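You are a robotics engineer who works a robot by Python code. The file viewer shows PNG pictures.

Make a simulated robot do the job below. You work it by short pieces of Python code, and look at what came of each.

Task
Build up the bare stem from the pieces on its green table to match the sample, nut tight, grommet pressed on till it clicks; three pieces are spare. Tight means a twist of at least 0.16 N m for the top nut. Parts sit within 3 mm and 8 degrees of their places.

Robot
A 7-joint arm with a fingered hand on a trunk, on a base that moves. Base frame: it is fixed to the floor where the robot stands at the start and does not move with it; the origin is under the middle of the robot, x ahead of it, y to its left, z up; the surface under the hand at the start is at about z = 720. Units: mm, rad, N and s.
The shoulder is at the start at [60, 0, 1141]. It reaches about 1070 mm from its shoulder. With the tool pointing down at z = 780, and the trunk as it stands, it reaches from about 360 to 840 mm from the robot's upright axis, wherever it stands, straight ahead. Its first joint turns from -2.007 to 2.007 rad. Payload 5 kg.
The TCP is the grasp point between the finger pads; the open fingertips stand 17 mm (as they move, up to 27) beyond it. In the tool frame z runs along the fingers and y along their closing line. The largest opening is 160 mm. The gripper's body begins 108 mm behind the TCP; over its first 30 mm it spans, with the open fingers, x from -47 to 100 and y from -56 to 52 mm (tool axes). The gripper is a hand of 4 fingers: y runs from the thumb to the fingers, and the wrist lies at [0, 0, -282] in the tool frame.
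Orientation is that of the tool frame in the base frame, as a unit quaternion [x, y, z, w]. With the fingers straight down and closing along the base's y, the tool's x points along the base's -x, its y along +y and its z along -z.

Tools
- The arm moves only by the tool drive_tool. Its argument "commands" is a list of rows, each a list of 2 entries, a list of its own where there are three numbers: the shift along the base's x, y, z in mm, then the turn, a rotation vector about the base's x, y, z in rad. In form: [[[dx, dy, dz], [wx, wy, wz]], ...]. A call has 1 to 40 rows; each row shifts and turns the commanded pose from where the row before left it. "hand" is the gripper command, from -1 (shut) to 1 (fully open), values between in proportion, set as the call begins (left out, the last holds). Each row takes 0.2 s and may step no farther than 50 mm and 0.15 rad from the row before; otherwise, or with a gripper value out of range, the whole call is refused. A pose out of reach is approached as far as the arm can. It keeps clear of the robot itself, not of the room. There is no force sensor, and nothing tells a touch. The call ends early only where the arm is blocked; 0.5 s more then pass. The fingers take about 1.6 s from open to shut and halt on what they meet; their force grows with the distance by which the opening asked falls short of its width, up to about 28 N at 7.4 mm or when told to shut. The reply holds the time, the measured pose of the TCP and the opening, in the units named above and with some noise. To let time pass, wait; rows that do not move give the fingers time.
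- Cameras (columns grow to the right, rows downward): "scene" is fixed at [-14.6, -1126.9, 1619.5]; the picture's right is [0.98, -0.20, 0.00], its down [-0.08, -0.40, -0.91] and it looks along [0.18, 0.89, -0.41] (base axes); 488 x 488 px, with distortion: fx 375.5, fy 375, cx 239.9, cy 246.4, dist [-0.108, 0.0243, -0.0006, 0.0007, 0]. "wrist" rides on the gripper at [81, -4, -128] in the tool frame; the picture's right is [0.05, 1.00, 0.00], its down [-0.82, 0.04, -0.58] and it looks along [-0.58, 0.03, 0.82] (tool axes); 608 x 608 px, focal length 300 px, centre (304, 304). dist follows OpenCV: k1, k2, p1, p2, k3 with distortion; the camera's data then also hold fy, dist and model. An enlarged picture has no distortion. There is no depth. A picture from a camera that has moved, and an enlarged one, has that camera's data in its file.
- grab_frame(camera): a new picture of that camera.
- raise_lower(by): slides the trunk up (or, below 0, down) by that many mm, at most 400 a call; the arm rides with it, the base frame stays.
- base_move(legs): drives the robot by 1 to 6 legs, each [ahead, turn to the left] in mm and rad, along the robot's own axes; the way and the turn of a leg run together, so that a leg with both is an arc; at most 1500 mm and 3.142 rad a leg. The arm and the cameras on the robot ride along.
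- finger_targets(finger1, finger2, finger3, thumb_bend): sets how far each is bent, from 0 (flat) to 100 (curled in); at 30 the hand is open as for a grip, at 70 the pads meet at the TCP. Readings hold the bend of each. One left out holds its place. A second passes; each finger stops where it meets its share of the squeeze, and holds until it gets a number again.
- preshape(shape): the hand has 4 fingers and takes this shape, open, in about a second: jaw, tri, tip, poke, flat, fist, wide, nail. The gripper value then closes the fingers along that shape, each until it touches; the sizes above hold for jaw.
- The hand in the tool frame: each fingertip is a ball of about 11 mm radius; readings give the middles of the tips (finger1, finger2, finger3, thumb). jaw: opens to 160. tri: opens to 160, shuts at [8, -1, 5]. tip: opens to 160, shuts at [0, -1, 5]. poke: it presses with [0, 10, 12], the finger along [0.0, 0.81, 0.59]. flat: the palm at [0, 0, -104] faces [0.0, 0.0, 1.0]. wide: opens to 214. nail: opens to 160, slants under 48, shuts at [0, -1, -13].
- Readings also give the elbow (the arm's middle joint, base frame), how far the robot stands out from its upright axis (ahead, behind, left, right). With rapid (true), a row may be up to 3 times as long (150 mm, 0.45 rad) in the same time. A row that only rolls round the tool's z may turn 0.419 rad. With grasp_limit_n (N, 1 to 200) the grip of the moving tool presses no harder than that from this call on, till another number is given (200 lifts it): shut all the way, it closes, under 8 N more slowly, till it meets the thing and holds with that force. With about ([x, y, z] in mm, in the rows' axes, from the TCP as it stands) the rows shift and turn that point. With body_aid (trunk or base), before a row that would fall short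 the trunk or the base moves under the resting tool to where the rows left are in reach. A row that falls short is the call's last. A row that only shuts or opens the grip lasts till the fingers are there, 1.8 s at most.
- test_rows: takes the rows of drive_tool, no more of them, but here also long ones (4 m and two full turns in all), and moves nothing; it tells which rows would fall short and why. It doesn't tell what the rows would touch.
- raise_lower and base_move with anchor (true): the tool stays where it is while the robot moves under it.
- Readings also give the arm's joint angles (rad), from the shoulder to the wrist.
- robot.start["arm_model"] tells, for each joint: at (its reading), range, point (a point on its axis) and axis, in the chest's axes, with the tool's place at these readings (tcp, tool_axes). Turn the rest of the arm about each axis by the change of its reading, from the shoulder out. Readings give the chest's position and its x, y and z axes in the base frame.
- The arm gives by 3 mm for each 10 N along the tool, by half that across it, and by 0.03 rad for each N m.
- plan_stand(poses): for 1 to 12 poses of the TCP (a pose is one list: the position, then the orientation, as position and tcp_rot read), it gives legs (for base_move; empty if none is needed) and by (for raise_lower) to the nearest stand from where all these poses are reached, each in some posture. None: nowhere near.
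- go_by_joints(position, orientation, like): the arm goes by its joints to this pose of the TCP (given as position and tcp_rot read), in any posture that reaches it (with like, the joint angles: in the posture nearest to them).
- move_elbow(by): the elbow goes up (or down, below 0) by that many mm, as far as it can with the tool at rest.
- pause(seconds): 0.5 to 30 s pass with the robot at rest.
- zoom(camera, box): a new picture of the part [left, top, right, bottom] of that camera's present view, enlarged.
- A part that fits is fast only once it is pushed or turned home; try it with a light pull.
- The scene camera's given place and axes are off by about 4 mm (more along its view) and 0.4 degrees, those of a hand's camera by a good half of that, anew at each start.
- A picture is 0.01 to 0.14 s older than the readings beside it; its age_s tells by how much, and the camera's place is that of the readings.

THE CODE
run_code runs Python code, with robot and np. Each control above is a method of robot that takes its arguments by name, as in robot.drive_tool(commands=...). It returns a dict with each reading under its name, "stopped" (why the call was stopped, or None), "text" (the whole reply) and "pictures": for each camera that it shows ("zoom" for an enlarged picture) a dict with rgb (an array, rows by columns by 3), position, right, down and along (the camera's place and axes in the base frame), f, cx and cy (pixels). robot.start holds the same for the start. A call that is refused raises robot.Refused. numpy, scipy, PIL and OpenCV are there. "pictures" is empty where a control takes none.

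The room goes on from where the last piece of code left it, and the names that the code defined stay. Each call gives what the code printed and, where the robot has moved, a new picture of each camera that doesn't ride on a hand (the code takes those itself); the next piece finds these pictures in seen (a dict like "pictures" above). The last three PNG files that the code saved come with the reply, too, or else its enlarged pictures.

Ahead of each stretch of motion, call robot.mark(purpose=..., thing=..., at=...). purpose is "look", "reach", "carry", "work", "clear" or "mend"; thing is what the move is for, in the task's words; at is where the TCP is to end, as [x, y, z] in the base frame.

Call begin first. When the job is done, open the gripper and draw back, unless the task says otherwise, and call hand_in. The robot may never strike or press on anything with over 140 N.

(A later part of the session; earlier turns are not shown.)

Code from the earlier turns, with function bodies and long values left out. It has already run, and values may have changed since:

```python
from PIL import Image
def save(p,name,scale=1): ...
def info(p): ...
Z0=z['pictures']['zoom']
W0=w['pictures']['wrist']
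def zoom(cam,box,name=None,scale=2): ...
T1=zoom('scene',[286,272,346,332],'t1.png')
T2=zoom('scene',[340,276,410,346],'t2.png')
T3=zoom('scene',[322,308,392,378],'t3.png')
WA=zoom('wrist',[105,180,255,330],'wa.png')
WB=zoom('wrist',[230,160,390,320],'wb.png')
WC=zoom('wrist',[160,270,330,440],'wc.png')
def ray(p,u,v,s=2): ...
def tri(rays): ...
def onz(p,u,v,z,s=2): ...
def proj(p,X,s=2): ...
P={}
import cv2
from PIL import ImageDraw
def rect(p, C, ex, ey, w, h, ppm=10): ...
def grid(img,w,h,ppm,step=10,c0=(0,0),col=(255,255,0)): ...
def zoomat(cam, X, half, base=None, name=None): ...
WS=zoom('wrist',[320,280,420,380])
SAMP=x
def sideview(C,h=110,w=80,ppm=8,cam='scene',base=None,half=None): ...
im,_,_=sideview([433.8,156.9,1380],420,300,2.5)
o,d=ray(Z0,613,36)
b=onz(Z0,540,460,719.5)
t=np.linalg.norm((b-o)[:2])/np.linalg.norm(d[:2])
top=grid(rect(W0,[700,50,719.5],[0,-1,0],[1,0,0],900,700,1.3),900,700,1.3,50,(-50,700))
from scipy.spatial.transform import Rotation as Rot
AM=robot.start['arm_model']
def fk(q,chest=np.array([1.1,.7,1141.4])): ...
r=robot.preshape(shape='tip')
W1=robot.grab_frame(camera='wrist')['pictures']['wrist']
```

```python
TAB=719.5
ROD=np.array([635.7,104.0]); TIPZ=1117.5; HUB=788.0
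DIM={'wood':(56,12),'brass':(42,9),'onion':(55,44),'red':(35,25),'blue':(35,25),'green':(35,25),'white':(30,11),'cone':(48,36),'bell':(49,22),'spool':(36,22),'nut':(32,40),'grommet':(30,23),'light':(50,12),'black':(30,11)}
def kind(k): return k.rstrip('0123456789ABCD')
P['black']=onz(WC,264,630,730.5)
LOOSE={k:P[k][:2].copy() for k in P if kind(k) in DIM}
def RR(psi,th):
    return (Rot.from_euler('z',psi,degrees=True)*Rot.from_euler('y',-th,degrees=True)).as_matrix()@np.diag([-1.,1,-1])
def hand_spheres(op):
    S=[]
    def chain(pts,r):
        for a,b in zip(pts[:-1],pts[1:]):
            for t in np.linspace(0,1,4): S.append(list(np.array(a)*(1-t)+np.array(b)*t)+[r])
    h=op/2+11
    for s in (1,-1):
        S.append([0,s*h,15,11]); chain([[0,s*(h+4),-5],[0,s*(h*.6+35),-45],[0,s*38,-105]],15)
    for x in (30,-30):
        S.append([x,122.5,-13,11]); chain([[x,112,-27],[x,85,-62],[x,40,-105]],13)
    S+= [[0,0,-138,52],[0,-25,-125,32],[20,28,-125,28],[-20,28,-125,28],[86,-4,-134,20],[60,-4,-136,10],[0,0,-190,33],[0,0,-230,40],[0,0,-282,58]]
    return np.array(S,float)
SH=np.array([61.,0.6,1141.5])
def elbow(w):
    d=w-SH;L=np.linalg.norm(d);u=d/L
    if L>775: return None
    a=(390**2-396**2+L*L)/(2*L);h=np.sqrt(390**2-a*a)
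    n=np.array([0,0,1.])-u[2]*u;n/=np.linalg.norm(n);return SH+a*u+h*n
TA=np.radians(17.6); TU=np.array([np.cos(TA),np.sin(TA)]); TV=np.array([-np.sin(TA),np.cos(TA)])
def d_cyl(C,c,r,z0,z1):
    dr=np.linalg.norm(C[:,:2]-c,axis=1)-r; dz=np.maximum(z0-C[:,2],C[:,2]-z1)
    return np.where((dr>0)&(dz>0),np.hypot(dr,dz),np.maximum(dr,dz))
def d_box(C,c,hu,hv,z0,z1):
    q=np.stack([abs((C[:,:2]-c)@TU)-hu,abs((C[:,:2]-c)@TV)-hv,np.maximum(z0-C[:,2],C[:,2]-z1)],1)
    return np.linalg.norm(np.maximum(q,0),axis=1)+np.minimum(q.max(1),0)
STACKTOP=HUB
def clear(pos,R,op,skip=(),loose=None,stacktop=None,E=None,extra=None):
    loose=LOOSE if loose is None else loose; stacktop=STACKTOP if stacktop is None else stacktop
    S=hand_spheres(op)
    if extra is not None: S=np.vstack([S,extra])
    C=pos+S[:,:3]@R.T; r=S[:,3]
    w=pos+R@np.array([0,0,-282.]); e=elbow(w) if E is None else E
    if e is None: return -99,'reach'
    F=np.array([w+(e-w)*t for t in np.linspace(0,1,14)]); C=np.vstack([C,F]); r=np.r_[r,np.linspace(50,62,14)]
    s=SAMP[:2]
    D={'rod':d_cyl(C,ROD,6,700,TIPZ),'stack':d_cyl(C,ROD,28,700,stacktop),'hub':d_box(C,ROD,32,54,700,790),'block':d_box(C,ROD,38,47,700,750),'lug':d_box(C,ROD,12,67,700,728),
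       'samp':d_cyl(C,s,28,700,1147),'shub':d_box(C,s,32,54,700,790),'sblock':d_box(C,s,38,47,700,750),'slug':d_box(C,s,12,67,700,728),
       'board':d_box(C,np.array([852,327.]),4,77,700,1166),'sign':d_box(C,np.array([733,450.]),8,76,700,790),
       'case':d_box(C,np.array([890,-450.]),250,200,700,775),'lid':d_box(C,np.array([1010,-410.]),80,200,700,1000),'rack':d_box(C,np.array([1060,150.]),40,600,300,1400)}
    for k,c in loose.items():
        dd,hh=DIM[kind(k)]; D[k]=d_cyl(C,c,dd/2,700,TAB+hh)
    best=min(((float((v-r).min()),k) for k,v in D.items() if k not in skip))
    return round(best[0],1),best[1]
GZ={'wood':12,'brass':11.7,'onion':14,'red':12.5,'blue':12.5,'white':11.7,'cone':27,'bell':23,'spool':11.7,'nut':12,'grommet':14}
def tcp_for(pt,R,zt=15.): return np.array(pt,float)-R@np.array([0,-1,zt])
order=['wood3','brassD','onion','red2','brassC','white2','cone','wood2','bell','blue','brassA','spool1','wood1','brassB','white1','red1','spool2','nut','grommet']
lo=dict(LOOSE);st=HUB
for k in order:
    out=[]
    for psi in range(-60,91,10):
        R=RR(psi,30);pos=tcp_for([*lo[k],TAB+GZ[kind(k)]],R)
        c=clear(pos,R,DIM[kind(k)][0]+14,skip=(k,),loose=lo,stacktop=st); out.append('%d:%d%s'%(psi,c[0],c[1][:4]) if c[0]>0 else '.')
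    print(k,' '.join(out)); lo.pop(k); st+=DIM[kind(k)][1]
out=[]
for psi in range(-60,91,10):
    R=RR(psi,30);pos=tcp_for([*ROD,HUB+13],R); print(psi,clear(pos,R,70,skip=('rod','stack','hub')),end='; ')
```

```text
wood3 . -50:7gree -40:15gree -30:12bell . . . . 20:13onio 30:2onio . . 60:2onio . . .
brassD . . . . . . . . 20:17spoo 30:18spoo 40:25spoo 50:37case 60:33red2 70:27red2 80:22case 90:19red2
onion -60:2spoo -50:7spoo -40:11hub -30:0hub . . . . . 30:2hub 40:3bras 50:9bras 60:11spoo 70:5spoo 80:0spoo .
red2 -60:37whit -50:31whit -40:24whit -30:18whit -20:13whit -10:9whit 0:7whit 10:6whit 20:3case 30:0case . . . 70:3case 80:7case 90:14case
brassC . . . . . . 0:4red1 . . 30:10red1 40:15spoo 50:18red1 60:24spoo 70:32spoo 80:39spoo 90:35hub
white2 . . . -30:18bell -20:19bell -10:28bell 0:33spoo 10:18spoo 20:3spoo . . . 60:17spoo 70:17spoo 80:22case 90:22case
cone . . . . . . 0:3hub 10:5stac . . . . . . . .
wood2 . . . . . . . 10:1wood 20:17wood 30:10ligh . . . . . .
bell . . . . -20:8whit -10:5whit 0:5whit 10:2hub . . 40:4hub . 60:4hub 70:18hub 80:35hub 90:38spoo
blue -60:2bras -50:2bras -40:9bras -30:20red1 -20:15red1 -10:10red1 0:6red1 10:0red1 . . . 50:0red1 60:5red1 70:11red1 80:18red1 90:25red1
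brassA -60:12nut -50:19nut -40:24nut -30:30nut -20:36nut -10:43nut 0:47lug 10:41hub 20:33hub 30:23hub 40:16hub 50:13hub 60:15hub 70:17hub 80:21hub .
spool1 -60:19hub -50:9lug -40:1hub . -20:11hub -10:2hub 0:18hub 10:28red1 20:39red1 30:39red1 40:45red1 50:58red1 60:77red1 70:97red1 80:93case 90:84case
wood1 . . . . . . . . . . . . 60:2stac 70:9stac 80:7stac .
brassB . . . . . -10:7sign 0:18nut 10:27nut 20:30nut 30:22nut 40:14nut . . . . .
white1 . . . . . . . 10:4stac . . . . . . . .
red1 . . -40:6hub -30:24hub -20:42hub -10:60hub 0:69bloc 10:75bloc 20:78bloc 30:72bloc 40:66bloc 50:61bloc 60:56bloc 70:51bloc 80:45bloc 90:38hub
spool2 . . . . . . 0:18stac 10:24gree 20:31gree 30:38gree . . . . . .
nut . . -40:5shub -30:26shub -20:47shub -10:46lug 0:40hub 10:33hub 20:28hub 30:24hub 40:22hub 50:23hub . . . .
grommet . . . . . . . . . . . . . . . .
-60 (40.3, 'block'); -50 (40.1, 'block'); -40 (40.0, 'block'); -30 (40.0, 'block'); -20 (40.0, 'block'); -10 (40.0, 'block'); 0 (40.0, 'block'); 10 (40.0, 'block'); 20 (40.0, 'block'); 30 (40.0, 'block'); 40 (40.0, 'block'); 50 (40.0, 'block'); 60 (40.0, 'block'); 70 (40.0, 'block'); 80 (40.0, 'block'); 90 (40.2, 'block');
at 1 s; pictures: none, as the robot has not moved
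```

```python
def scan(k,lo,st,ths=(30,),psis=range(-60,91,5),show=True,zs=(0,40)):
    res=[]
    for th in ths:
        for psi in psis:
            R=RR(psi,th);pos=tcp_for([*lo[k],TAB+GZ[kind(k)]],R)
            c=min(clear(pos+[0,0,dz],R,DIM[kind(k)][0]+14,skip=(k,),loose=lo,stacktop=st) for dz in zs)
            res.append((c[0],psi,th,c[1]))
    return res
order=['wood3','brassB','onion','red1','brassC','white2','cone','wood2','bell','blue','brassA','spool1','wood1','brassD','white1','red2','spool2','nut','grommet']
def report(order):
    lo=dict(LOOSE);st=HUB
    for i,k in enumerate(order):
        ths=(30,) if i<11 else (0,10,20,30)
        res=sorted(scan(k,lo,st,ths),reverse=True)
        print(i+1,k,[(int(a),b,c,d) for a,b,c,d in res[:7]]); lo.pop(k); st+=DIM[kind(k)][1]
report(order)
```

```text
1 wood3 [(15, -35, 30, 'green'), (15, -40, 30, 'green'), (15, -45, 30, 'green'), (13, 20, 30, 'onion'), (12, -30, 30, 'bell'), (7, 25, 30, 'onion'), (7, -50, 30, 'green')]
2 brassB [(7, -10, 30, 'sign'), (5, -5, 30, 'cone'), (2, 0, 30, 'cone'), (0, 5, 30, 'cone'), (-1, -15, 30, 'sign'), (-1, 55, 30, 'cone'), (-3, 10, 30, 'cone')]
3 onion [(15, 55, 30, 'spool1'), (11, 60, 30, 'spool1'), (11, -40, 30, 'hub'), (10, -45, 30, 'spool1'), (9, 50, 30, 'brassC'), (8, 65, 30, 'spool1'), (7, -50, 30, 'spool1')]
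4 red1 [(38, 90, 30, 'hub'), (35, 85, 30, 'blue'), (32, 80, 30, 'blue'), (29, 75, 30, 'blue'), (26, 70, 30, 'blue'), (22, 65, 30, 'blue'), (19, 60, 30, 'blue')]
5 brassC [(39, 80, 30, 'spool1'), (38, 85, 30, 'hub'), (35, 75, 30, 'spool1'), (35, 90, 30, 'hub'), (32, 70, 30, 'spool1'), (28, 65, 30, 'spool1'), (24, 60, 30, 'spool1')]
6 white2 [(19, -20, 30, 'bell'), (18, 90, 30, 'brassD'), (18, -25, 30, 'bell'), (18, -30, 30, 'bell'), (17, -15, 30, 'red2'), (17, 85, 30, 'red2'), (14, -10, 30, 'red2')]
7 cone [(7, 5, 30, 'hub'), (5, 10, 30, 'stack'), (3, 0, 30, 'hub'), (0, -5, 30, 'hub'), (0, 15, 30, 'stack'), (-4, 20, 30, 'stack'), (-5, -10, 30, 'shub')]
8 wood2 [(17, 20, 30, 'wood1'), (16, 25, 30, 'light'), (10, 30, 30, 'light'), (8, 15, 30, 'wood1'), (2, 35, 30, 'light'), (1, 65, 30, 'light'), (1, 10, 30, 'wood1')]
9 bell [(39, 85, 30, 'spool1'), (38, 90, 30, 'spool1'), (35, 80, 30, 'hub'), (26, 75, 30, 'hub'), (18, 70, 30, 'hub'), (11, 65, 30, 'hub'), (8, -20, 30, 'white1')]
10 blue [(67, 30, 30, 'brassA'), (67, 35, 30, 'block'), (64, 25, 30, 'brassA'), (64, 40, 30, 'block'), (61, 45, 30, 'block'), (61, 20, 30, 'brassA'), (59, 50, 30, 'block')]
11 brassA [(47, -5, 30, 'nut'), (47, 0, 30, 'lug'), (44, 5, 30, 'lug'), (43, -10, 30, 'nut'), (41, 10, 30, 'hub'), (40, -15, 30, 'nut'), (38, 15, 30, 'hub')]
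12 spool1 [(84, 90, 0, 'brassD'), (80, 85, 0, 'brassD'), (80, 90, 10, 'brassD'), (77, 80, 0, 'brassD'), (77, 85, 10, 'brassD'), (77, 90, 20, 'brassD'), (74, 75, 0, 'brassD')]
13 wood1 [(10, 75, 30, 'stack'), (9, 70, 30, 'stack'), (7, 65, 30, 'stack'), (7, 80, 30, 'stack'), (2, 60, 30, 'stack'), (-2, 55, 30, 'shub'), (-10, 50, 30, 'shub')]
14 brassD [(69, -15, 30, 'case'), (68, -20, 30, 'red2'), (68, -20, 20, 'red2'), (65, -25, 30, 'red2'), (65, -25, 20, 'red2'), (65, -25, 10, 'red2'), (65, -15, 20, 'case')]
15 white1 [(11, -55, 0, 'rod'), (11, -60, 0, 'rod'), (11, -45, 0, 'rod'), (11, -50, 0, 'rod'), (11, -40, 0, 'rod'), (11, -25, 0, 'rod'), (11, -30, 0, 'rod')]
16 red2 [(54, -60, 30, 'case'), (54, -60, 20, 'case'), (53, -60, 10, 'case'), (51, -55, 30, 'case'), (51, -55, 20, 'case'), (49, -55, 10, 'case'), (48, -50, 30, 'case')]
17 spool2 [(38, 30, 30, 'green'), (34, 25, 30, 'green'), (31, 20, 30, 'green'), (27, 15, 30, 'green'), (24, 10, 30, 'green'), (22, 5, 30, 'green'), (18, 0, 30, 'stack')]
18 nut [(52, 55, 0, 'stack'), (52, 50, 0, 'hub'), (48, -15, 30, 'lug'), (47, 45, 0, 'hub'), (47, -15, 20, 'lug'), (47, -20, 30, 'shub'), (46, -10, 30, 'lug')]
19 grommet [(-16, 15, 30, 'stack'), (-16, -60, 10, 'samp'), (-16, 15, 20, 'shub'), (-17, 50, 0, 'stack'), (-17, 45, 0, 'stack'), (-17, 40, 0, 'stack'), (-17, 35, 0, 'stack')]
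at 1 s; pictures: none, as the robot has not moved
```

```python
for n,a,b in [('portR',(T1,903,514),(WB,150,790)),('portL',(T1,634,328),(WB,503,705)),('blkTopFrontR',(T1,752,634),(WB,142,613)),('blkTopFrontL',(T1,528,475),(WB,445,538))]:
    x,e=tri([ray(*a),ray(*b)]); print(n,np.round(x,1),e, np.round([(x[:2]-ROD)@TU,(x[:2]-ROD)@TV],1))
```

```text
portR [651.   56.2 777.9] [1.0, 1.0] [  0.1 -50.2]
portL [619.3 152.6 779.5] [1.2, 1.2] [-1.  51.3]
blkTopFrontR [611.2  51.9 749.6] [1.1, 1.1] [-39.1 -42.2]
blkTopFrontL [585.1 135.  748.5] [1.6, 1.6] [-38.8  44.8]
at 1 s; pictures: none, as the robot has not moved
```

```python
def d_seg(C,a,b,r):
    a=np.array(a,float);b=np.array(b,float);t=np.clip((C-a)@(b-a)/((b-a)@(b-a)),0,1);return np.linalg.norm(C-a-t[:,None]*(b-a),axis=1)-r
def d_hub(C,c):
    return np.minimum.reduce([d_cyl(C,c,31,700,788)]+[d_seg(C,[*(c+s*25*TV),764],[*(c+s*50*TV),778],6) for s in (1,-1)])
def d_stack(C,c,top):
    D=[d_cyl(C,c,28,700,min(top,1037))]
    if top>1037: D.append(d_cyl(C,c,21,700,top))
    return np.minimum.reduce(D)
def clear(pos,R,op,skip=(),loose=None,stacktop=None,E=None,extra=None):
    loose=LOOSE if loose is None else loose; stacktop=STACKTOP if stacktop is None else stacktop
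    S=hand_spheres(op)
    if extra is not None: S=np.vstack([S,extra])
    C=pos+S[:,:3]@R.T; r=S[:,3]
    w=pos+R@np.array([0,0,-282.]); e=elbow(w) if E is None else E
    if e is None: return -99,'reach'
    n=len(C)
    F=np.array([w+(e-w)*t for t in np.linspace(0,1,14)]); C=np.vstack([C,F]); r=np.r_[r,np.linspace(50,62,14)]
    s=SAMP[:2]
    D={'rod':d_cyl(C,ROD,6,700,TIPZ),'stack':d_stack(C,ROD,stacktop),'hub':d_hub(C,ROD),'block':d_box(C,ROD,39,45,700,750),'lug':d_box(C,ROD,12,67,700,728),
       'samp':d_stack(C,s,1147),'shub':d_hub(C,s),'sblock':d_box(C,s,39,45,700,750),'slug':d_box(C,s,12,67,700,728),
       'board':d_box(C,np.array([852,327.]),4,77,700,1166),'sign':d_box(C,np.array([733,450.]),8,76,700,790),
       'case':d_box(C,np.array([890,-450.]),250,200,700,775),'lid':d_box(C,np.array([1010,-410.]),80,200,700,1000),'rack':d_box(C,np.array([1060,150.]),40,600,300,1400)}
    for k,c in loose.items():
        dd,hh=DIM[kind(k)]; D[k]=d_cyl(C,c,dd/2,700,TAB+hh)
    best=min(((float((v-r).min()),k,int((v-r).argmin())) for k,v in D.items() if k not in skip))
    return round(best[0],1),best[1]+('/arm' if best[2]>=n else '/%d'%best[2])
def state_at(order,k):
    lo=dict(LOOSE);st=HUB
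    for j in order[:order.index(k)]: lo.pop(j); st+=DIM[kind(j)][1]
    return lo,st
order=['wood3','brassC','onion','red2','brassA','white2','cone','wood2','bell','blue','brassB','spool1','wood1','brassD','white1','red1','spool2','nut','grommet']
SH0=SH.copy()
for sh in [(0,0,0),(120,0,0),(120,0,150),(120,120,100),(150,200,100),(200,-150,100)]:
    SH=SH0+sh; print('shift',sh)
    for k in ['cone','wood2','wood1','white1','spool2','grommet']:
        lo,st=state_at(order,k)
        res=sorted(scan(k,lo,st,(30,) if order.index(k)<11 else (0,15,30),range(-180,180,10),zs=(0,60)),reverse=True)
        print('  ',k,[(int(a),b,c,d) for a,b,c,d in res[:4]])
SH=SH0.copy()
```

```text
shift (0, 0, 0)
   cone [(11, 0, 30, 'brassB/0'), (8, -10, 30, 'shub/27'), (5, 10, 30, 'stack/37'), (-4, 20, 30, 'stack/37')]
   wood2 [(17, 20, 30, 'wood1/18'), (10, 30, 30, 'light/19'), (1, 10, 30, 'wood1/18'), (-1, 60, 30, 'light/18')]
   wood1 [(9, 70, 30, 'stack/arm'), (7, 80, 30, 'stack/arm'), (2, 60, 30, 'stack/arm'), (-9, 50, 30, 'stack/arm')]
   white1 [(39, 120, 15, 'light/9'), (33, 130, 15, 'light/9'), (21, 110, 15, 'hub/28'), (12, 170, 0, 'rod/arm')]
   spool2 [(38, 30, 30, 'green/12'), (31, 20, 30, 'green/12'), (24, 10, 30, 'green/12'), (19, 0, 30, 'green/11')]
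   grommet [(-3, 10, 30, 'stack/44'), (-10, 50, 0, 'stack/arm'), (-10, 40, 0, 'stack/arm'), (-10, 30, 0, 'stack/arm')]
shift (120, 0, 0)
   cone [(11, 0, 30, 'brassB/0'), (8, -10, 30, 'shub/27'), (5, 10, 30, 'stack/37'), (-4, 20, 30, 'stack/37')]
   wood2 [(17, 20, 30, 'wood1/18'), (10, 70, 30, 'light/18'), (10, 30, 30, 'light/19'), (6, 80, 30, 'white1/18')]
   wood1 [(14, 80, 30, 'light/19'), (14, 70, 30, 'grommet/1'), (12, 60, 30, 'grommet/1'), (6, 100, 15, 'rod/arm')]
   white1 [(39, 120, 30, 'light/9'), (39, 120, 15, 'light/9'), (33, 130, 30, 'light/9'), (33, 130, 15, 'light/9')]
   spool2 [(58, 50, 15, 'light/18'), (57, 60, 15, 'green/1'), (55, 50, 30, 'green/11'), (54, 40, 15, 'green/10')]
   grommet [(-3, 10, 30, 'stack/44'), (-8, 40, 0, 'stack/arm'), (-8, 30, 0, 'stack/arm'), (-8, 50, 0, 'stack/arm')]
shift (120, 0, 150)
   cone [(11, 0, 30, 'brassB/0'), (8, -10, 30, 'shub/27'), (5, 10, 30, 'stack/37'), (-3, 170, 30, 'hub/27')]
   wood2 [(17, 20, 30, 'wood1/18'), (10, 70, 30, 'light/18'), (10, 30, 30, 'light/19'), (6, 80, 30, 'white1/18')]
   wood1 [(20, -170, 0, 'rod/arm'), (18, -160, 0, 'shub/13'), (17, 80, 15, 'grommet/1'), (17, -140, 0, 'shub/13')]
   white1 [(39, 120, 30, 'light/9'), (39, 120, 15, 'light/9'), (38, -70, 0, 'rod/arm'), (38, -60, 0, 'rod/arm')]
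   spool2 [(58, 50, 15, 'light/18'), (57, 60, 15, 'green/1'), (55, 50, 30, 'green/11'), (54, 40, 15, 'green/10')]
   grommet [(7, 50, 0, 'stack/arm'), (7, 70, 0, 'stack/arm'), (7, 60, 0, 'stack/arm'), (7, 40, 0, 'samp/34')]
shift (120, 120, 100)
   cone [(11, 0, 30, 'brassB/0'), (8, -10, 30, 'shub/27'), (5, 10, 30, 'stack/37'), (-3, 170, 30, 'hub/27')]
   wood2 [(24, -60, 30, 'samp/44'), (20, -50, 30, 'rod/arm'), (17, 20, 30, 'wood1/18'), (10, 70, 30, 'light/18')]
   wood1 [(24, -170, 0, 'slug/9'), (18, -160, 0, 'shub/13'), (17, 80, 15, 'grommet/1'), (17, -140, 0, 'shub/13')]
   white1 [(39, 120, 30, 'light/9'), (39, 120, 15, 'light/9'), (33, 130, 30, 'light/9'), (33, 130, 15, 'light/9')]
   spool2 [(55, 50, 30, 'green/11'), (50, 60, 30, 'green/2'), (49, 40, 15, 'rod/arm'), (47, 30, 15, 'green/11')]
   grommet [(12, 90, 0, 'samp/44'), (12, 80, 0, 'samp/44'), (12, 70, 0, 'samp/44'), (11, 60, 0, 'samp/44')]
shift (150, 200, 100)
   cone [(11, 0, 30, 'brassB/0'), (8, -10, 30, 'shub/27'), (5, 10, 30, 'stack/37'), (-3, 170, 30, 'hub/27')]
   wood2 [(30, -50, 30, 'white1/10'), (24, -60, 30, 'samp/44'), (23, -40, 30, 'rod/arm'), (12, 20, 30, 'rod/arm')]
   wood1 [(24, -170, 0, 'slug/9'), (22, 150, 15, 'board/13'), (18, -160, 0, 'shub/13'), (17, 80, 15, 'grommet/1')]
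   white1 [(39, 120, 30, 'light/9'), (39, 120, 15, 'light/9'), (33, 130, 15, 'light/9'), (32, 110, 30, 'hub/27')]
   spool2 [(55, 50, 30, 'green/11'), (47, 40, 30, 'green/11'), (43, 60, 30, 'rod/arm'), (38, 20, 15, 'rod/arm')]
   grommet [(12, 90, 0, 'samp/44'), (12, 80, 0, 'samp/44'), (12, 70, 0, 'samp/44'), (11, 60, 0, 'samp/44')]
shift (200, -150, 100)
   cone [(11, 0, 30, 'brassB/0'), (8, -10, 30, 'shub/27'), (5, 10, 30, 'stack/37'), (-3, 170, 30, 'hub/27')]
   wood2 [(17, 20, 30, 'wood1/18'), (10, 70, 30, 'light/18'), (10, 30, 30, 'light/19'), (6, 80, 30, 'white1/18')]
   wood1 [(24, -170, 0, 'slug/9'), (22, 150, 15, 'board/13'), (18, -160, 0, 'shub/13'), (17, 80, 15, 'grommet/1')]
   white1 [(40, -70, 0, 'spool2/27'), (39, -60, 0, 'light/0'), (39, 120, 30, 'light/9'), (39, 120, 15, 'light/9')]
   spool2 [(61, 60, 0, 'rack/44'), (61, 50, 0, 'rack/44'), (59, 40, 0, 'green/10'), (58, 50, 15, 'light/18')]
   grommet [(4, 80, 30, 'stack/arm'), (0, 130, 15, 'block/18'), (-1, 150, 30, 'shub/12'), (-1, 130, 30, 'hub/27')]
at 1 s; pictures: none, as the robot has not moved
```

```python
CMD=np.array([433.8,156.9,1211.5,0.,0.])  # commanded x,y,z,psi,tilt
LAST=r
def dense(wps,rad=60):
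    W=[np.array(w,float) for w in wps]; out=[W[0]]
    rads=rad if isinstance(rad,(list,tuple)) else [rad]*(len(W)-2)
    def line(a,b): 
        for t in np.linspace(0,1,60)[1:]: out.append(a+(b-a)*t)
    for i in range(1,len(W)-1):
        a,b,c=W[i-1],W[i],W[i+1]; la=max(np.linalg.norm((b-a)[:3]),1e-6); lc=max(np.linalg.norm((c-b)[:3]),1e-6)
        fa=min(rads[i-1]/la,.5 if i>1 else .8); fc=min(rads[i-1]/lc,.5 if i<len(W)-2 else .8)
        p=b+(a-b)*fa; q=b+(c-b)*fc; line(out[-1],p)
        for t in np.linspace(0,1,40)[1:]: out.append((1-t)**2*p+2*t*(1-t)*b+t*t*q)
    line(out[-1],W[-1]); return np.array(out)
def plan(wps,rad=60,vmax=46,acc=14,dec=None,wmax=.135,start=None,vlim=None):
    D=dense([CMD if start is None else start]+list(wps),rad)
    d=np.diff(D,axis=0); ds=np.maximum(np.linalg.norm(d[:,:3],axis=1),np.radians(np.hypot(d[:,3],d[:,4]))*vmax/wmax)+1e-9
    s=np.r_[0,np.cumsum(ds)]; dec=acc if dec is None else dec
    S=np.linspace(0,s[-1],1500); DD=np.stack([np.interp(S,s,D[:,j]) for j in range(5)],1); h=S[1]
    v=np.full(len(S),float(vmax))
    if vlim is not None: v=np.minimum(v,[vlim(x) for x in DD])
    v[0]=v[-1]=0
    for i in range(1,len(S)): v[i]=min(v[i],np.sqrt(v[i-1]**2+2*acc*h))
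    for i in range(len(S)-2,-1,-1): v[i]=min(v[i],np.sqrt(v[i+1]**2+2*dec*h))
    T=np.r_[0,np.cumsum(2*h/(v[1:]+v[:-1]))]; N=max(1,int(np.ceil(T[-1])))
    tt=np.linspace(0,T[-1],N+1)
    return np.stack([np.interp(tt,T,DD[:,j]) for j in range(5)],1)
def rows(Q):
    out=[]
    for a,b in zip(Q[:-1],Q[1:]):
        w=Rot.from_matrix(RR(*b[3:])@RR(*a[3:]).T).as_rotvec()
        out.append([[float(x) for x in (b-a)[:3]],[float(x) for x in w]])
    return out
def chk(Q,op,skip=(),extra=None,full=False):
    cs=[clear(q[:3],RR(*q[3:]),op,skip=skip,extra=extra) for q in Q]
    if full: print([(int(c[0]),c[1]) for c in cs])
    i=min(range(len(cs)),key=lambda i:cs[i][0]); print('rows',len(Q)-1,'min clearance',cs[i],'at row',i); return cs[i][0]
def Rm(r=None): return Rot.from_quat((r or LAST)['tcp_rot']).as_matrix()
def status(r):
    e=Rot.from_matrix(Rm(r)@RR(*CMD[3:]).T).as_rotvec()
    print('t',r['t'],'stop',r['stopped'],'pos',r['position'],'err',np.round(np.array(r['position'])-CMD[:3],1),'rot err',np.round(e,4),'grip',r['grip_width'],'tips',r['fingertips'][1],r['fingertips'][3],'q',r['joint angles'],'elbow',r['elbow'],'chest z',r['chest position'][2])
def run(Q,**kw):
    global CMD,LAST
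    R_=rows(Q)
    for i in range(0,len(R_),40):
        LAST=robot.drive_tool(commands=R_[i:i+40],**kw)
        if LAST['stopped']: print(LAST['text']); break
    CMD=Q[-1].copy(); status(LAST); return LAST
def hv(op): return float(op/80.-1)
def pose(pt,psi,th,zt=15.): return np.r_[tcp_for(pt,RR(psi,th),zt),psi,th]
g=pose([*LOOSE['wood3'],TAB+12],-38,30)
Q=plan([[540,-110,1060,-15,18],g+[-10,0,130,0,0],g+[0,0,55,0,0]],rad=[150,50])
chk(Q,72,skip=('wood3',),full=True)
print(robot.test_rows(commands=rows(Q))['text'])
```

```text
[(200, 'rod/9'), (197, 'rod/9'), (189, 'rod/9'), (177, 'rod/0'), (150, 'rod/0'), (115, 'rod/27'), (82, 'rod/27'), (59, 'rod/27'), (53, 'rod/27'), (64, 'rod/27'), (72, 'rod/18'), (79, 'rod/18'), (97, 'rod/18'), (121, 'rod/19'), (114, 'rod/44'), (101, 'rod/44'), (97, 'red2/9'), (73, 'green/0'), (58, 'green/0'), (53, 'green/0')]
rows 19 min clearance (53.2, 'rod/27') at row 8
every row is in reach
fingertips at the last pose, as now bent (base frame): [[844.0, -25.0, 796.0], [853.0, -72.0, 793.0], [885.0, -57.0, 826.0], [739.0, -215.0, 796.0]]
at 1 s; pictures: scene
```

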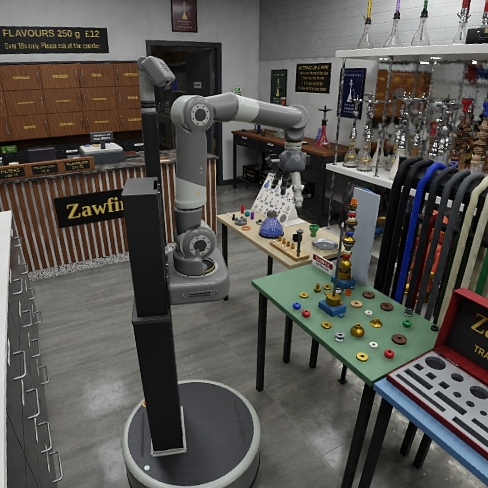

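```python
robot.mark(purpose='reach',thing='first dark wood disc',at=[float(x) for x in g[:3]])
r=run(Q,hand=hv(72),grasp_limit_n=15)
print(r['fingertips'],r['bend'])
def wrist(name=None):
    p=robot.grab_frame(camera='wrist')['pictures']['wrist']
    if name: save(p,name,1.5)
    return p
W2=wrist('w2.png'); print(info(W2))
print(Rm().T@(np.array(W2['position'])-np.array(r['position'])))
H=zoomat('scene',np.array(r['position'])+[0,0,30],50,name='h.png')
```

```text
t 5.2 stop None pos [792.2, -140.4, 798.6] err [-3.5  1.4 -0.9] rot err [0.0003 0.0017 0.0031] grip 71.8 tips [-0.3, 46.1, 6.0] [-0.6, -48.0, 4.5] q [-0.14, 1.018, -0.332, 1.47, -0.232, 0.309, -0.826] elbow [405.6, 35.6, 1313.7] chest z 1141.4
[[29.8, 124.0, -13.8], [-0.3, 46.1, 6.0], [-30.2, 124.0, -14.7], [-0.6, -48.0, 4.5]] [2.0, 52.0, 2.0, 52.0]
{'position': [684.2, -61.1, 869.2], 'right': [0.5792, 0.8147, -0.0285], 'down': [0.3572, -0.2223, 0.9072], 'along': [0.7326, -0.5357, -0.4198], 'f': 300.1, 'cx': 304.0, 'cy': 304.0, 'age_s': 0.045}
[  80.89740459   -3.63842415 -127.9813338 ]
at 5 s; pictures: scene, w2.png, h.png
```

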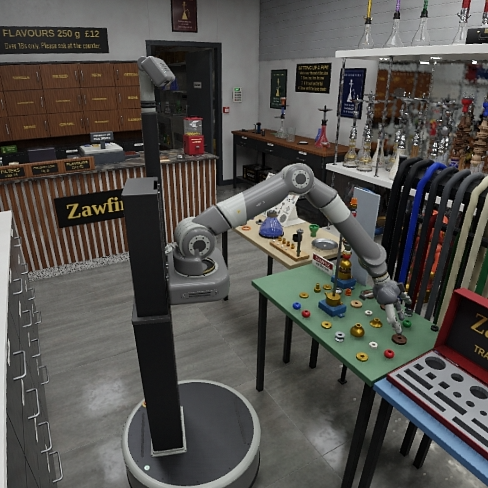

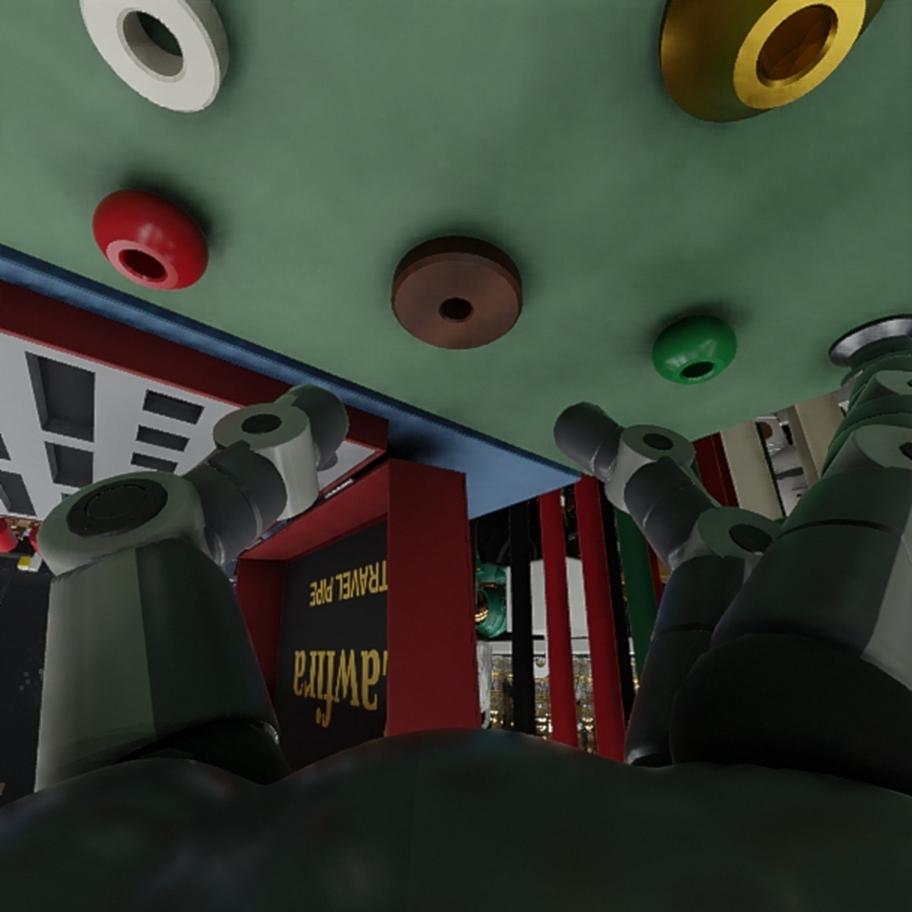

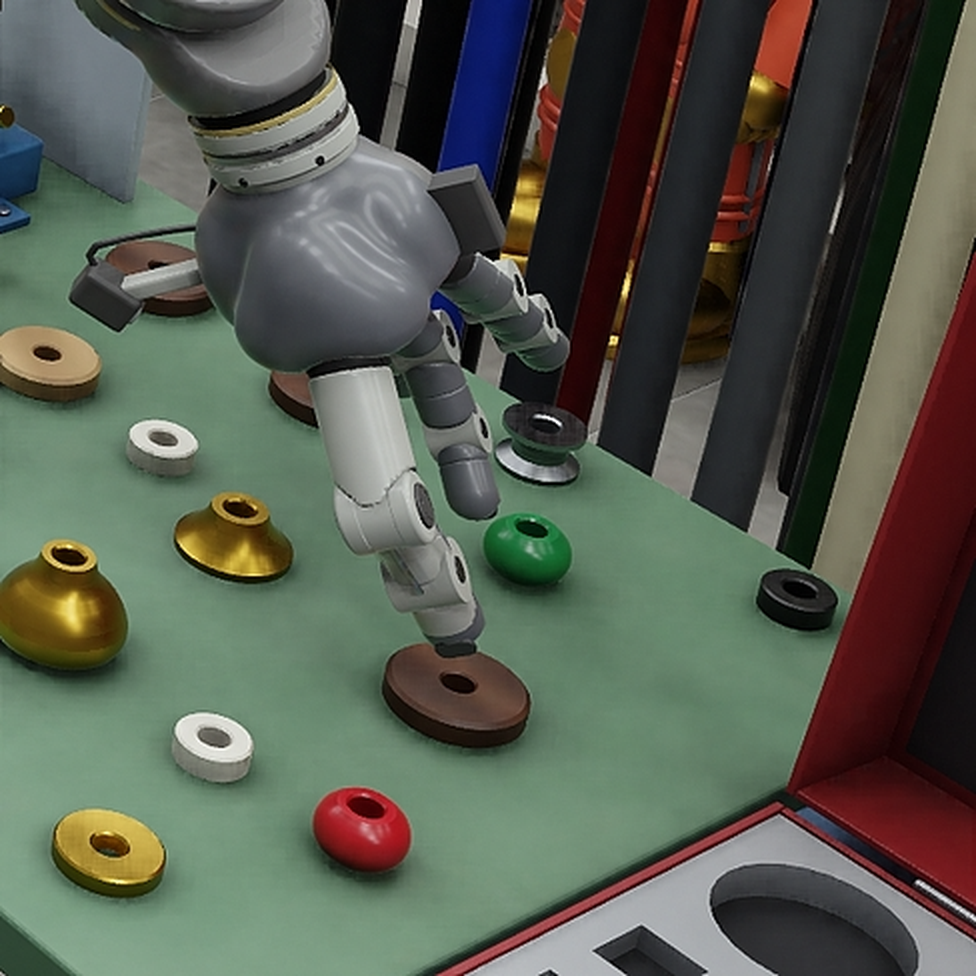

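```python
for i in range(4):
    w=robot.grab_frame(camera='wrist'); print({k:v for k,v in w.items() if k not in('pictures','text')}, w['pictures']['wrist']['position'],w['pictures']['wrist']['along'])
print(w['text'])
print(fk(r['joint angles'])[0],CMD)
```

```text
{'stopped': None, 'taken': ''} [684.2 -61.1 869.2] [ 0.7326 -0.5357 -0.4198]
{'stopped': None, 'taken': ''} [684.2 -61.1 869.2] [ 0.7326 -0.5357 -0.4198]
{'stopped': None, 'taken': ''} [684.2 -61.1 869.2] [ 0.7326 -0.5357 -0.4198]
{'stopped': None, 'taken': ''} [684.2 -61.1 869.2] [ 0.7326 -0.5357 -0.4198]
taken
[ 792.85844761 -138.98309036  798.48069136] [ 795.73805135 -141.84542683  799.49038106  -38.           30.        ]
at 5 s; pictures: none, as the robot has not moved
```

```python
from scipy.optimize import least_squares
from scipy.ndimage import map_coordinates, gaussian_filter
from scipy.spatial import cKDTree
zb=np.linspace(0,25,15)
PROF={'wood':[(26,0),(28,2),(28,10),(26,12)],'brass':[(20,0),(21,1),(21,8),(20,9)],'white':[(14,0),(15,1),(15,10),(14,11)],
 'red':list(zip(17.5*np.sqrt(1-((zb-12.5)/15.8)**2),zb)),'spool':[(18,0),(18,3),(12,6.5),(12,15.5),(18,19),(18,22)],
 'onion':[(16,0),(21,3),(25,7),(27,11),(27.6,15),(27,19),(25.5,23),(23,27.5),(19.5,31.5),(15,35.5),(12.3,39),(11,44)],
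 'cone':[(15,0),(14.6,3),(14,8),(15,12),(17,16),(19.5,20),(22,24),(24,28),(23.5,31),(21,34),(16,36)],
 'bell':[(24.5,0),(24.5,3),(20,8),(15.5,14),(12,22)],
 'nut':[(15,0),(16,1),(16,15),(15,16),(8,16.1),(8,38),(6.5,40)],'grommet':[(15,0),(15,3.5),(12.5,3.6),(11.2,23)]}
PROF['blue']=PROF['green']=PROF['red']; PROF['black']=PROF['white']; PROF['light']=[(23,0),(25,2),(25,10),(23,12)]
RINGS={'wood':[(6.5,11)],'brass':[(7.5,9)],'white':[(6.5,10)],'red':[(6.5,24)],'blue':[(6.5,24)],'green':[(6.5,24)],'spool':[(7.5,22)],'onion':[(7.5,44),(11,44)],'cone':[(7.5,36)],'bell':[(7.5,22),(12,22)],'nut':[(4,40)],'grommet':[(8.5,23)],'light':[(6.5,11)],'black':[]}
ANG=np.linspace(0,2*np.pi,120,endpoint=False)
def circ(r,z): return np.stack([r*np.cos(ANG),r*np.sin(ANG),np.full(len(ANG),z)],1)
def xf(x,M,h):
    Rt=Rot.from_rotvec([x[3],x[4],0]).as_matrix(); return (M-[0,0,h/2])@Rt.T+[0,0,h/2]+x[:3]
def dprof(kd):
    p=np.array(PROF[kd],float); out=[p[0]]
    for a,b in zip(p[:-1],p[1:]):
        n=max(1,int(np.linalg.norm(b-a)/1.0))
        for t in np.linspace(0,1,n+1)[1:]: out.append(a+(b-a)*t)
    return out
def outline(p,kd,x,sil=True,rings=True):
    h=DIM[kd][1]; Ms=[];Ns=[]
    if sil:
        Cs=[circ(*a) for a in dprof(kd)]; U=[proj(p,xf(x,c,h),1) for c in Cs]; Uall=np.vstack(U); lo=Uall.min(0)-5; sc=900/(Uall.max(0)+5-lo).max()
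        m=np.zeros((920,920),np.uint8)
        for a,b in zip(U,U[1:]+U[-1:]): cv2.fillConvexPoly(m,cv2.convexHull(np.round((np.vstack([a,b])-lo)*sc).astype(np.int32)),1)
        c=max(cv2.findContours(m,cv2.RETR_EXTERNAL,cv2.CHAIN_APPROX_NONE)[0],key=len)[:,0,:].astype(float)/sc+lo
        tg=np.roll(c,-12,0)-np.roll(c,12,0); idx=np.linspace(0,len(c)-1,110).astype(int)
        j=cKDTree(Uall).query(c[idx])[1]; Ms.append(np.vstack(Cs)[j]); n=np.stack([tg[idx,1],-tg[idx,0]],1); Ns.append(n/np.linalg.norm(n,axis=1)[:,None])
    if rings:
        for a in RINGS[kd]:
            c=circ(*a); u=proj(p,xf(x,c,h),1); tg=np.roll(u,-1,0)-np.roll(u,1,0); n=np.stack([tg[:,1],-tg[:,0]],1)
            Ms.append(c[::4]); Ns.append((n/np.linalg.norm(n,axis=1)[:,None])[::4])
    return np.vstack(Ms),np.vstack(Ns)
def occl(p,X,occ):
    if occ is None: return np.zeros(len(X),bool)
    o=np.array(p['position']);d=X-o;L=np.linalg.norm(d,axis=1);d=d/L[:,None]; q=occ[:,:3]-o
    t=d@q.T; dist2=(q*q).sum(1)[None]-t*t
    return ((dist2<occ[:,3][None]**2)&(t<L[:,None]+8)).any(1)
def snap(p,u,n,rng):
    if '_g' not in p: p['_g']=gaussian_filter(np.sqrt(p['rgb'].astype(float)),(1.0,1.0,0))
    s=np.arange(-rng,rng+.01,.25); pts=u[:,None,:]+s[None,:,None]*n[:,None,:]-.5
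    V=np.stack([map_coordinates(p['_g'][...,c],[pts[...,1],pts[...,0]],order=1,mode='nearest') for c in range(3)],-1)
    G=np.linalg.norm(np.gradient(V,axis=1),axis=-1); G=gaussian_filter(G,(0,1.5))*np.exp(-.5*(s/rng)**2)
    j=G.argmax(1); H_,W_=p['rgb'].shape[:2]
    ok=(j>0)&(j<len(s)-1)&(G.max(1)>.025)&(u>3).all(1)&(u[:,0]<W_-3)&(u[:,1]<H_-3)
    return u+s[j][:,None]*n,ok
def fit(views,kd,x0,sig=(20,20,20,1e-4,1e-4),occ=None,rngs=(3.5,2,1.2,.8),sil=True,rings=True,wts=None,show=None):
    x0=np.r_[x0,0,0][:5].astype(float); x=x0.copy(); h=DIM[kd][1]
    for rg in rngs:
        data=[]
        for i,p in enumerate(views):
            M,N=outline(p,kd,x,sil,rings); X=xf(x,M,h); ppm=p['f']/((x[:3]-p['position'])@np.array(p['along']))
            e,ok=snap(p,proj(p,X,1),N,rg*ppm); ok&=~occl(p,X,occ); data.append((p,M[ok],N[ok],e[ok],ppm,1 if wts is None else wts[i]))
        def res(x): return np.concatenate([((proj(p,xf(x,M,h),1)-e)*N).sum(1)/ppm*w for p,M,N,e,ppm,w in data])
        sc=max(.2,rg*.2)
        def f(x):
            r_=res(x); return np.r_[np.sign(r_)*sc*np.sqrt(np.log1p((r_/sc)**2)),(x-x0)/np.array(sig)*1.0]
        x=least_squares(f,x,x_scale=[1,1,1,.03,.03]).x
    r_=res(x)
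    if show is not None:
        for p,M,N,e,ppm,w in data: show.append(overlay(p,kd,x,e))
    return x,round(float(np.median(abs(r_))),2),len(r_)
def overlay(p,kd,x,e=None,size=500,flip=True):
    im=Image.fromarray(p['rgb']); k=size/im.width; im=im.resize((size,int(im.height*k)),Image.LANCZOS); d=ImageDraw.Draw(im)
    M,N=outline(p,kd,np.r_[x,0,0][:5]); 
    for u in proj(p,xf(np.r_[x,0,0][:5],M,DIM[kd][1]),1)*k: d.ellipse([u[0]-1,u[1]-1,u[0]+1,u[1]+1],fill=(255,0,255))
    if e is not None:
        for u in e*k: d.point([u[0],u[1]],fill=(0,255,255))
    a=np.array(im)
    return a[::-1,::-1] if (flip and p['down'][2]>0) else a
def sheet(ims,name,n=3):
    h=max(a.shape[0] for a in ims); w=max(a.shape[1] for a in ims)
    ims=[np.pad(a,((0,h-a.shape[0]),(0,w-a.shape[1]),(0,0))) for a in ims]
    while len(ims)%n: ims.append(np.zeros_like(ims[0]))
    Image.fromarray(np.vstack([np.hstack(ims[i:i+n]) for i in range(0,len(ims),n)])).save(name)
def wz(base,X,mm=45):
    z=(np.array(X)-base['position'])@np.array(base['along']); return zoomat('wrist',X,float(np.clip(mm*300/z,25,250)),base)
show=[];V2={}
for k,pw,ps in [('wood3',WA,T2),('white2',WA,T3),('green',WC,T2),('red2',None,T3)]:
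    c=np.r_[LOOSE[k],TAB]; V2[k]=wz(W2,c+[0,0,6],55)
    if pw is not None:
        x,e,n=fit([V2[k],pw],kind(k),c,show=show); print(k,'two wrist views',np.round(x,1),e,n)
    x,e,n=fit([V2[k]],kind(k),c,sig=(20,20,.01,1e-4,1e-4)); print(k,'near view on table',np.round(x,1),e,n)
    x,e,n=fit([V2[k]],kind(k),x,sig=(20,20,20,1e-4,1e-4)); print(k,'near view free',np.round(x,1),e,n)
    x,e,n=fit([V2[k],ps],kind(k),c); print(k,'near+scene',np.round(x,1),e,n,'old',np.round(c,1))
sheet(show,'fit.png',3)
```

```text
wood3 two wrist views [ 799.6 -145.2  725.6    0.    -0. ] 0.15 237
wood3 near view on table [ 802.7 -149.9  719.5   -0.    -0. ] 0.34 131
wood3 near view free [ 801.  -148.6  722.3   -0.    -0. ] 0.15 140
wood3 near+scene [ 797.9 -149.6  720.9    0.    -0. ] 0.18 212 old [ 801.  -147.3  719.5]
white2 two wrist views [ 685.5 -156.4  724.5   -0.    -0. ] 0.16 221
white2 near view on table [ 686.3 -161.2  719.5   -0.    -0. ] 0.08 98
white2 near view free [ 686.2 -159.6  721.5   -0.    -0. ] 0.08 98
white2 near+scene [ 683.8 -158.2  719.7    0.    -0. ] 0.12 181 old [ 685.4 -157.7  719.5]
green two wrist views [889.6 -72.1 716.7   0.   -0. ] 0.15 273
green near view on table [885.8 -72.7 719.5   0.    0. ] 0.15 140
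green near view free [886.8 -72.8 718.9   0.    0. ] 0.16 140
green near+scene [883.9 -72.6 720.5   0.    0. ] 0.17 226 old [884.1 -70.5 719.5]
red2 near view on table [ 712.9 -222.   719.5   -0.     0. ] 0.15 140
red2 near view free [ 712.9 -221.8  719.7    0.    -0. ] 0.16 140
red2 near+scene [ 710.6 -220.4  717.7   -0.     0. ] 0.14 216 old [ 709.7 -220.7  719.5]
at 5 s; pictures: fit.png
```

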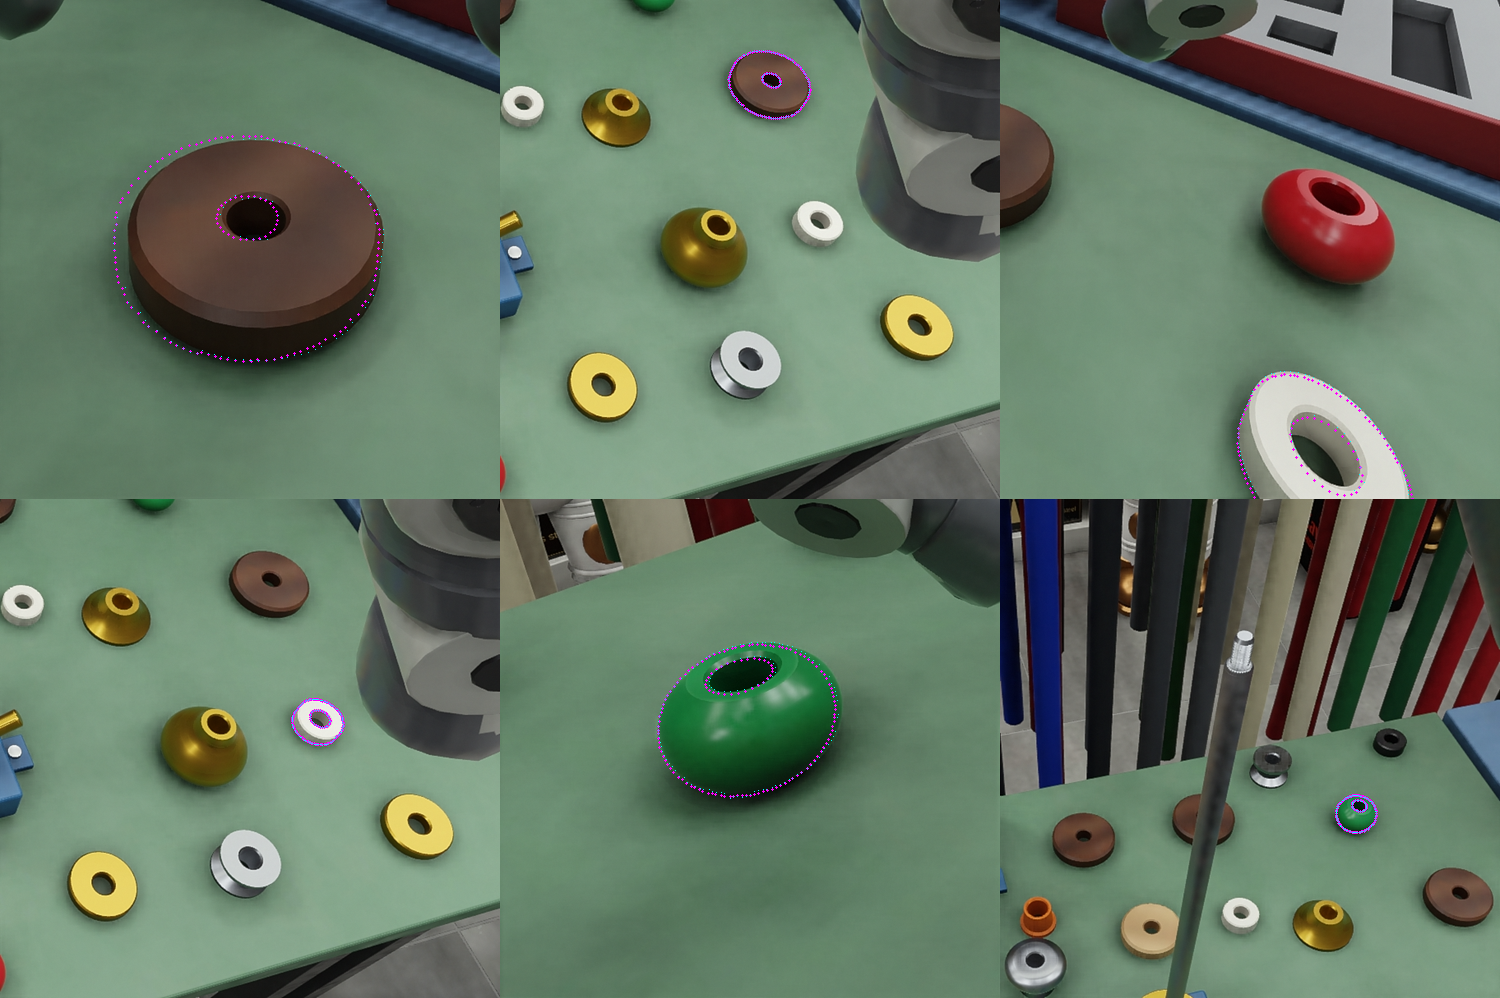

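```python
print(W0['position'],W1['position'],W0['along'],W1['along'])
tp=[np.array(r['position'])+Rm()@np.array(t) for t in r['fingertips']]
ims=[]
for i in (1,3):
    for p in (wz(W2,tp[i],28),zoomat('scene',tp[i],10)):
        im=Image.fromarray(p['rgb']).resize((700,700),Image.LANCZOS); k=700/p['rgb'].shape[1]; d=ImageDraw.Draw(im)
        v=tp[i]-p['position']; v/=np.linalg.norm(v); a=np.cross(v,[0,0,1.]);a/=np.linalg.norm(a);b=np.cross(v,a)
        for u in proj(p,tp[i]+11*(np.outer(np.cos(ANG),a)+np.outer(np.sin(ANG),b)),1)[::2]*k: d.ellipse([u[0]-1,u[1]-1,u[0]+1,u[1]+1],fill=(255,0,255))
        ims.append(np.array(im))
sheet(ims,'tips.png',2)
```

```text
[ 352.4  154.5 1340.8] [ 352.4  154.5 1340.9] [ 0.5755  0.0299 -0.8173] [ 0.5755  0.0301 -0.8173]
at 5 s; pictures: tips.png
```

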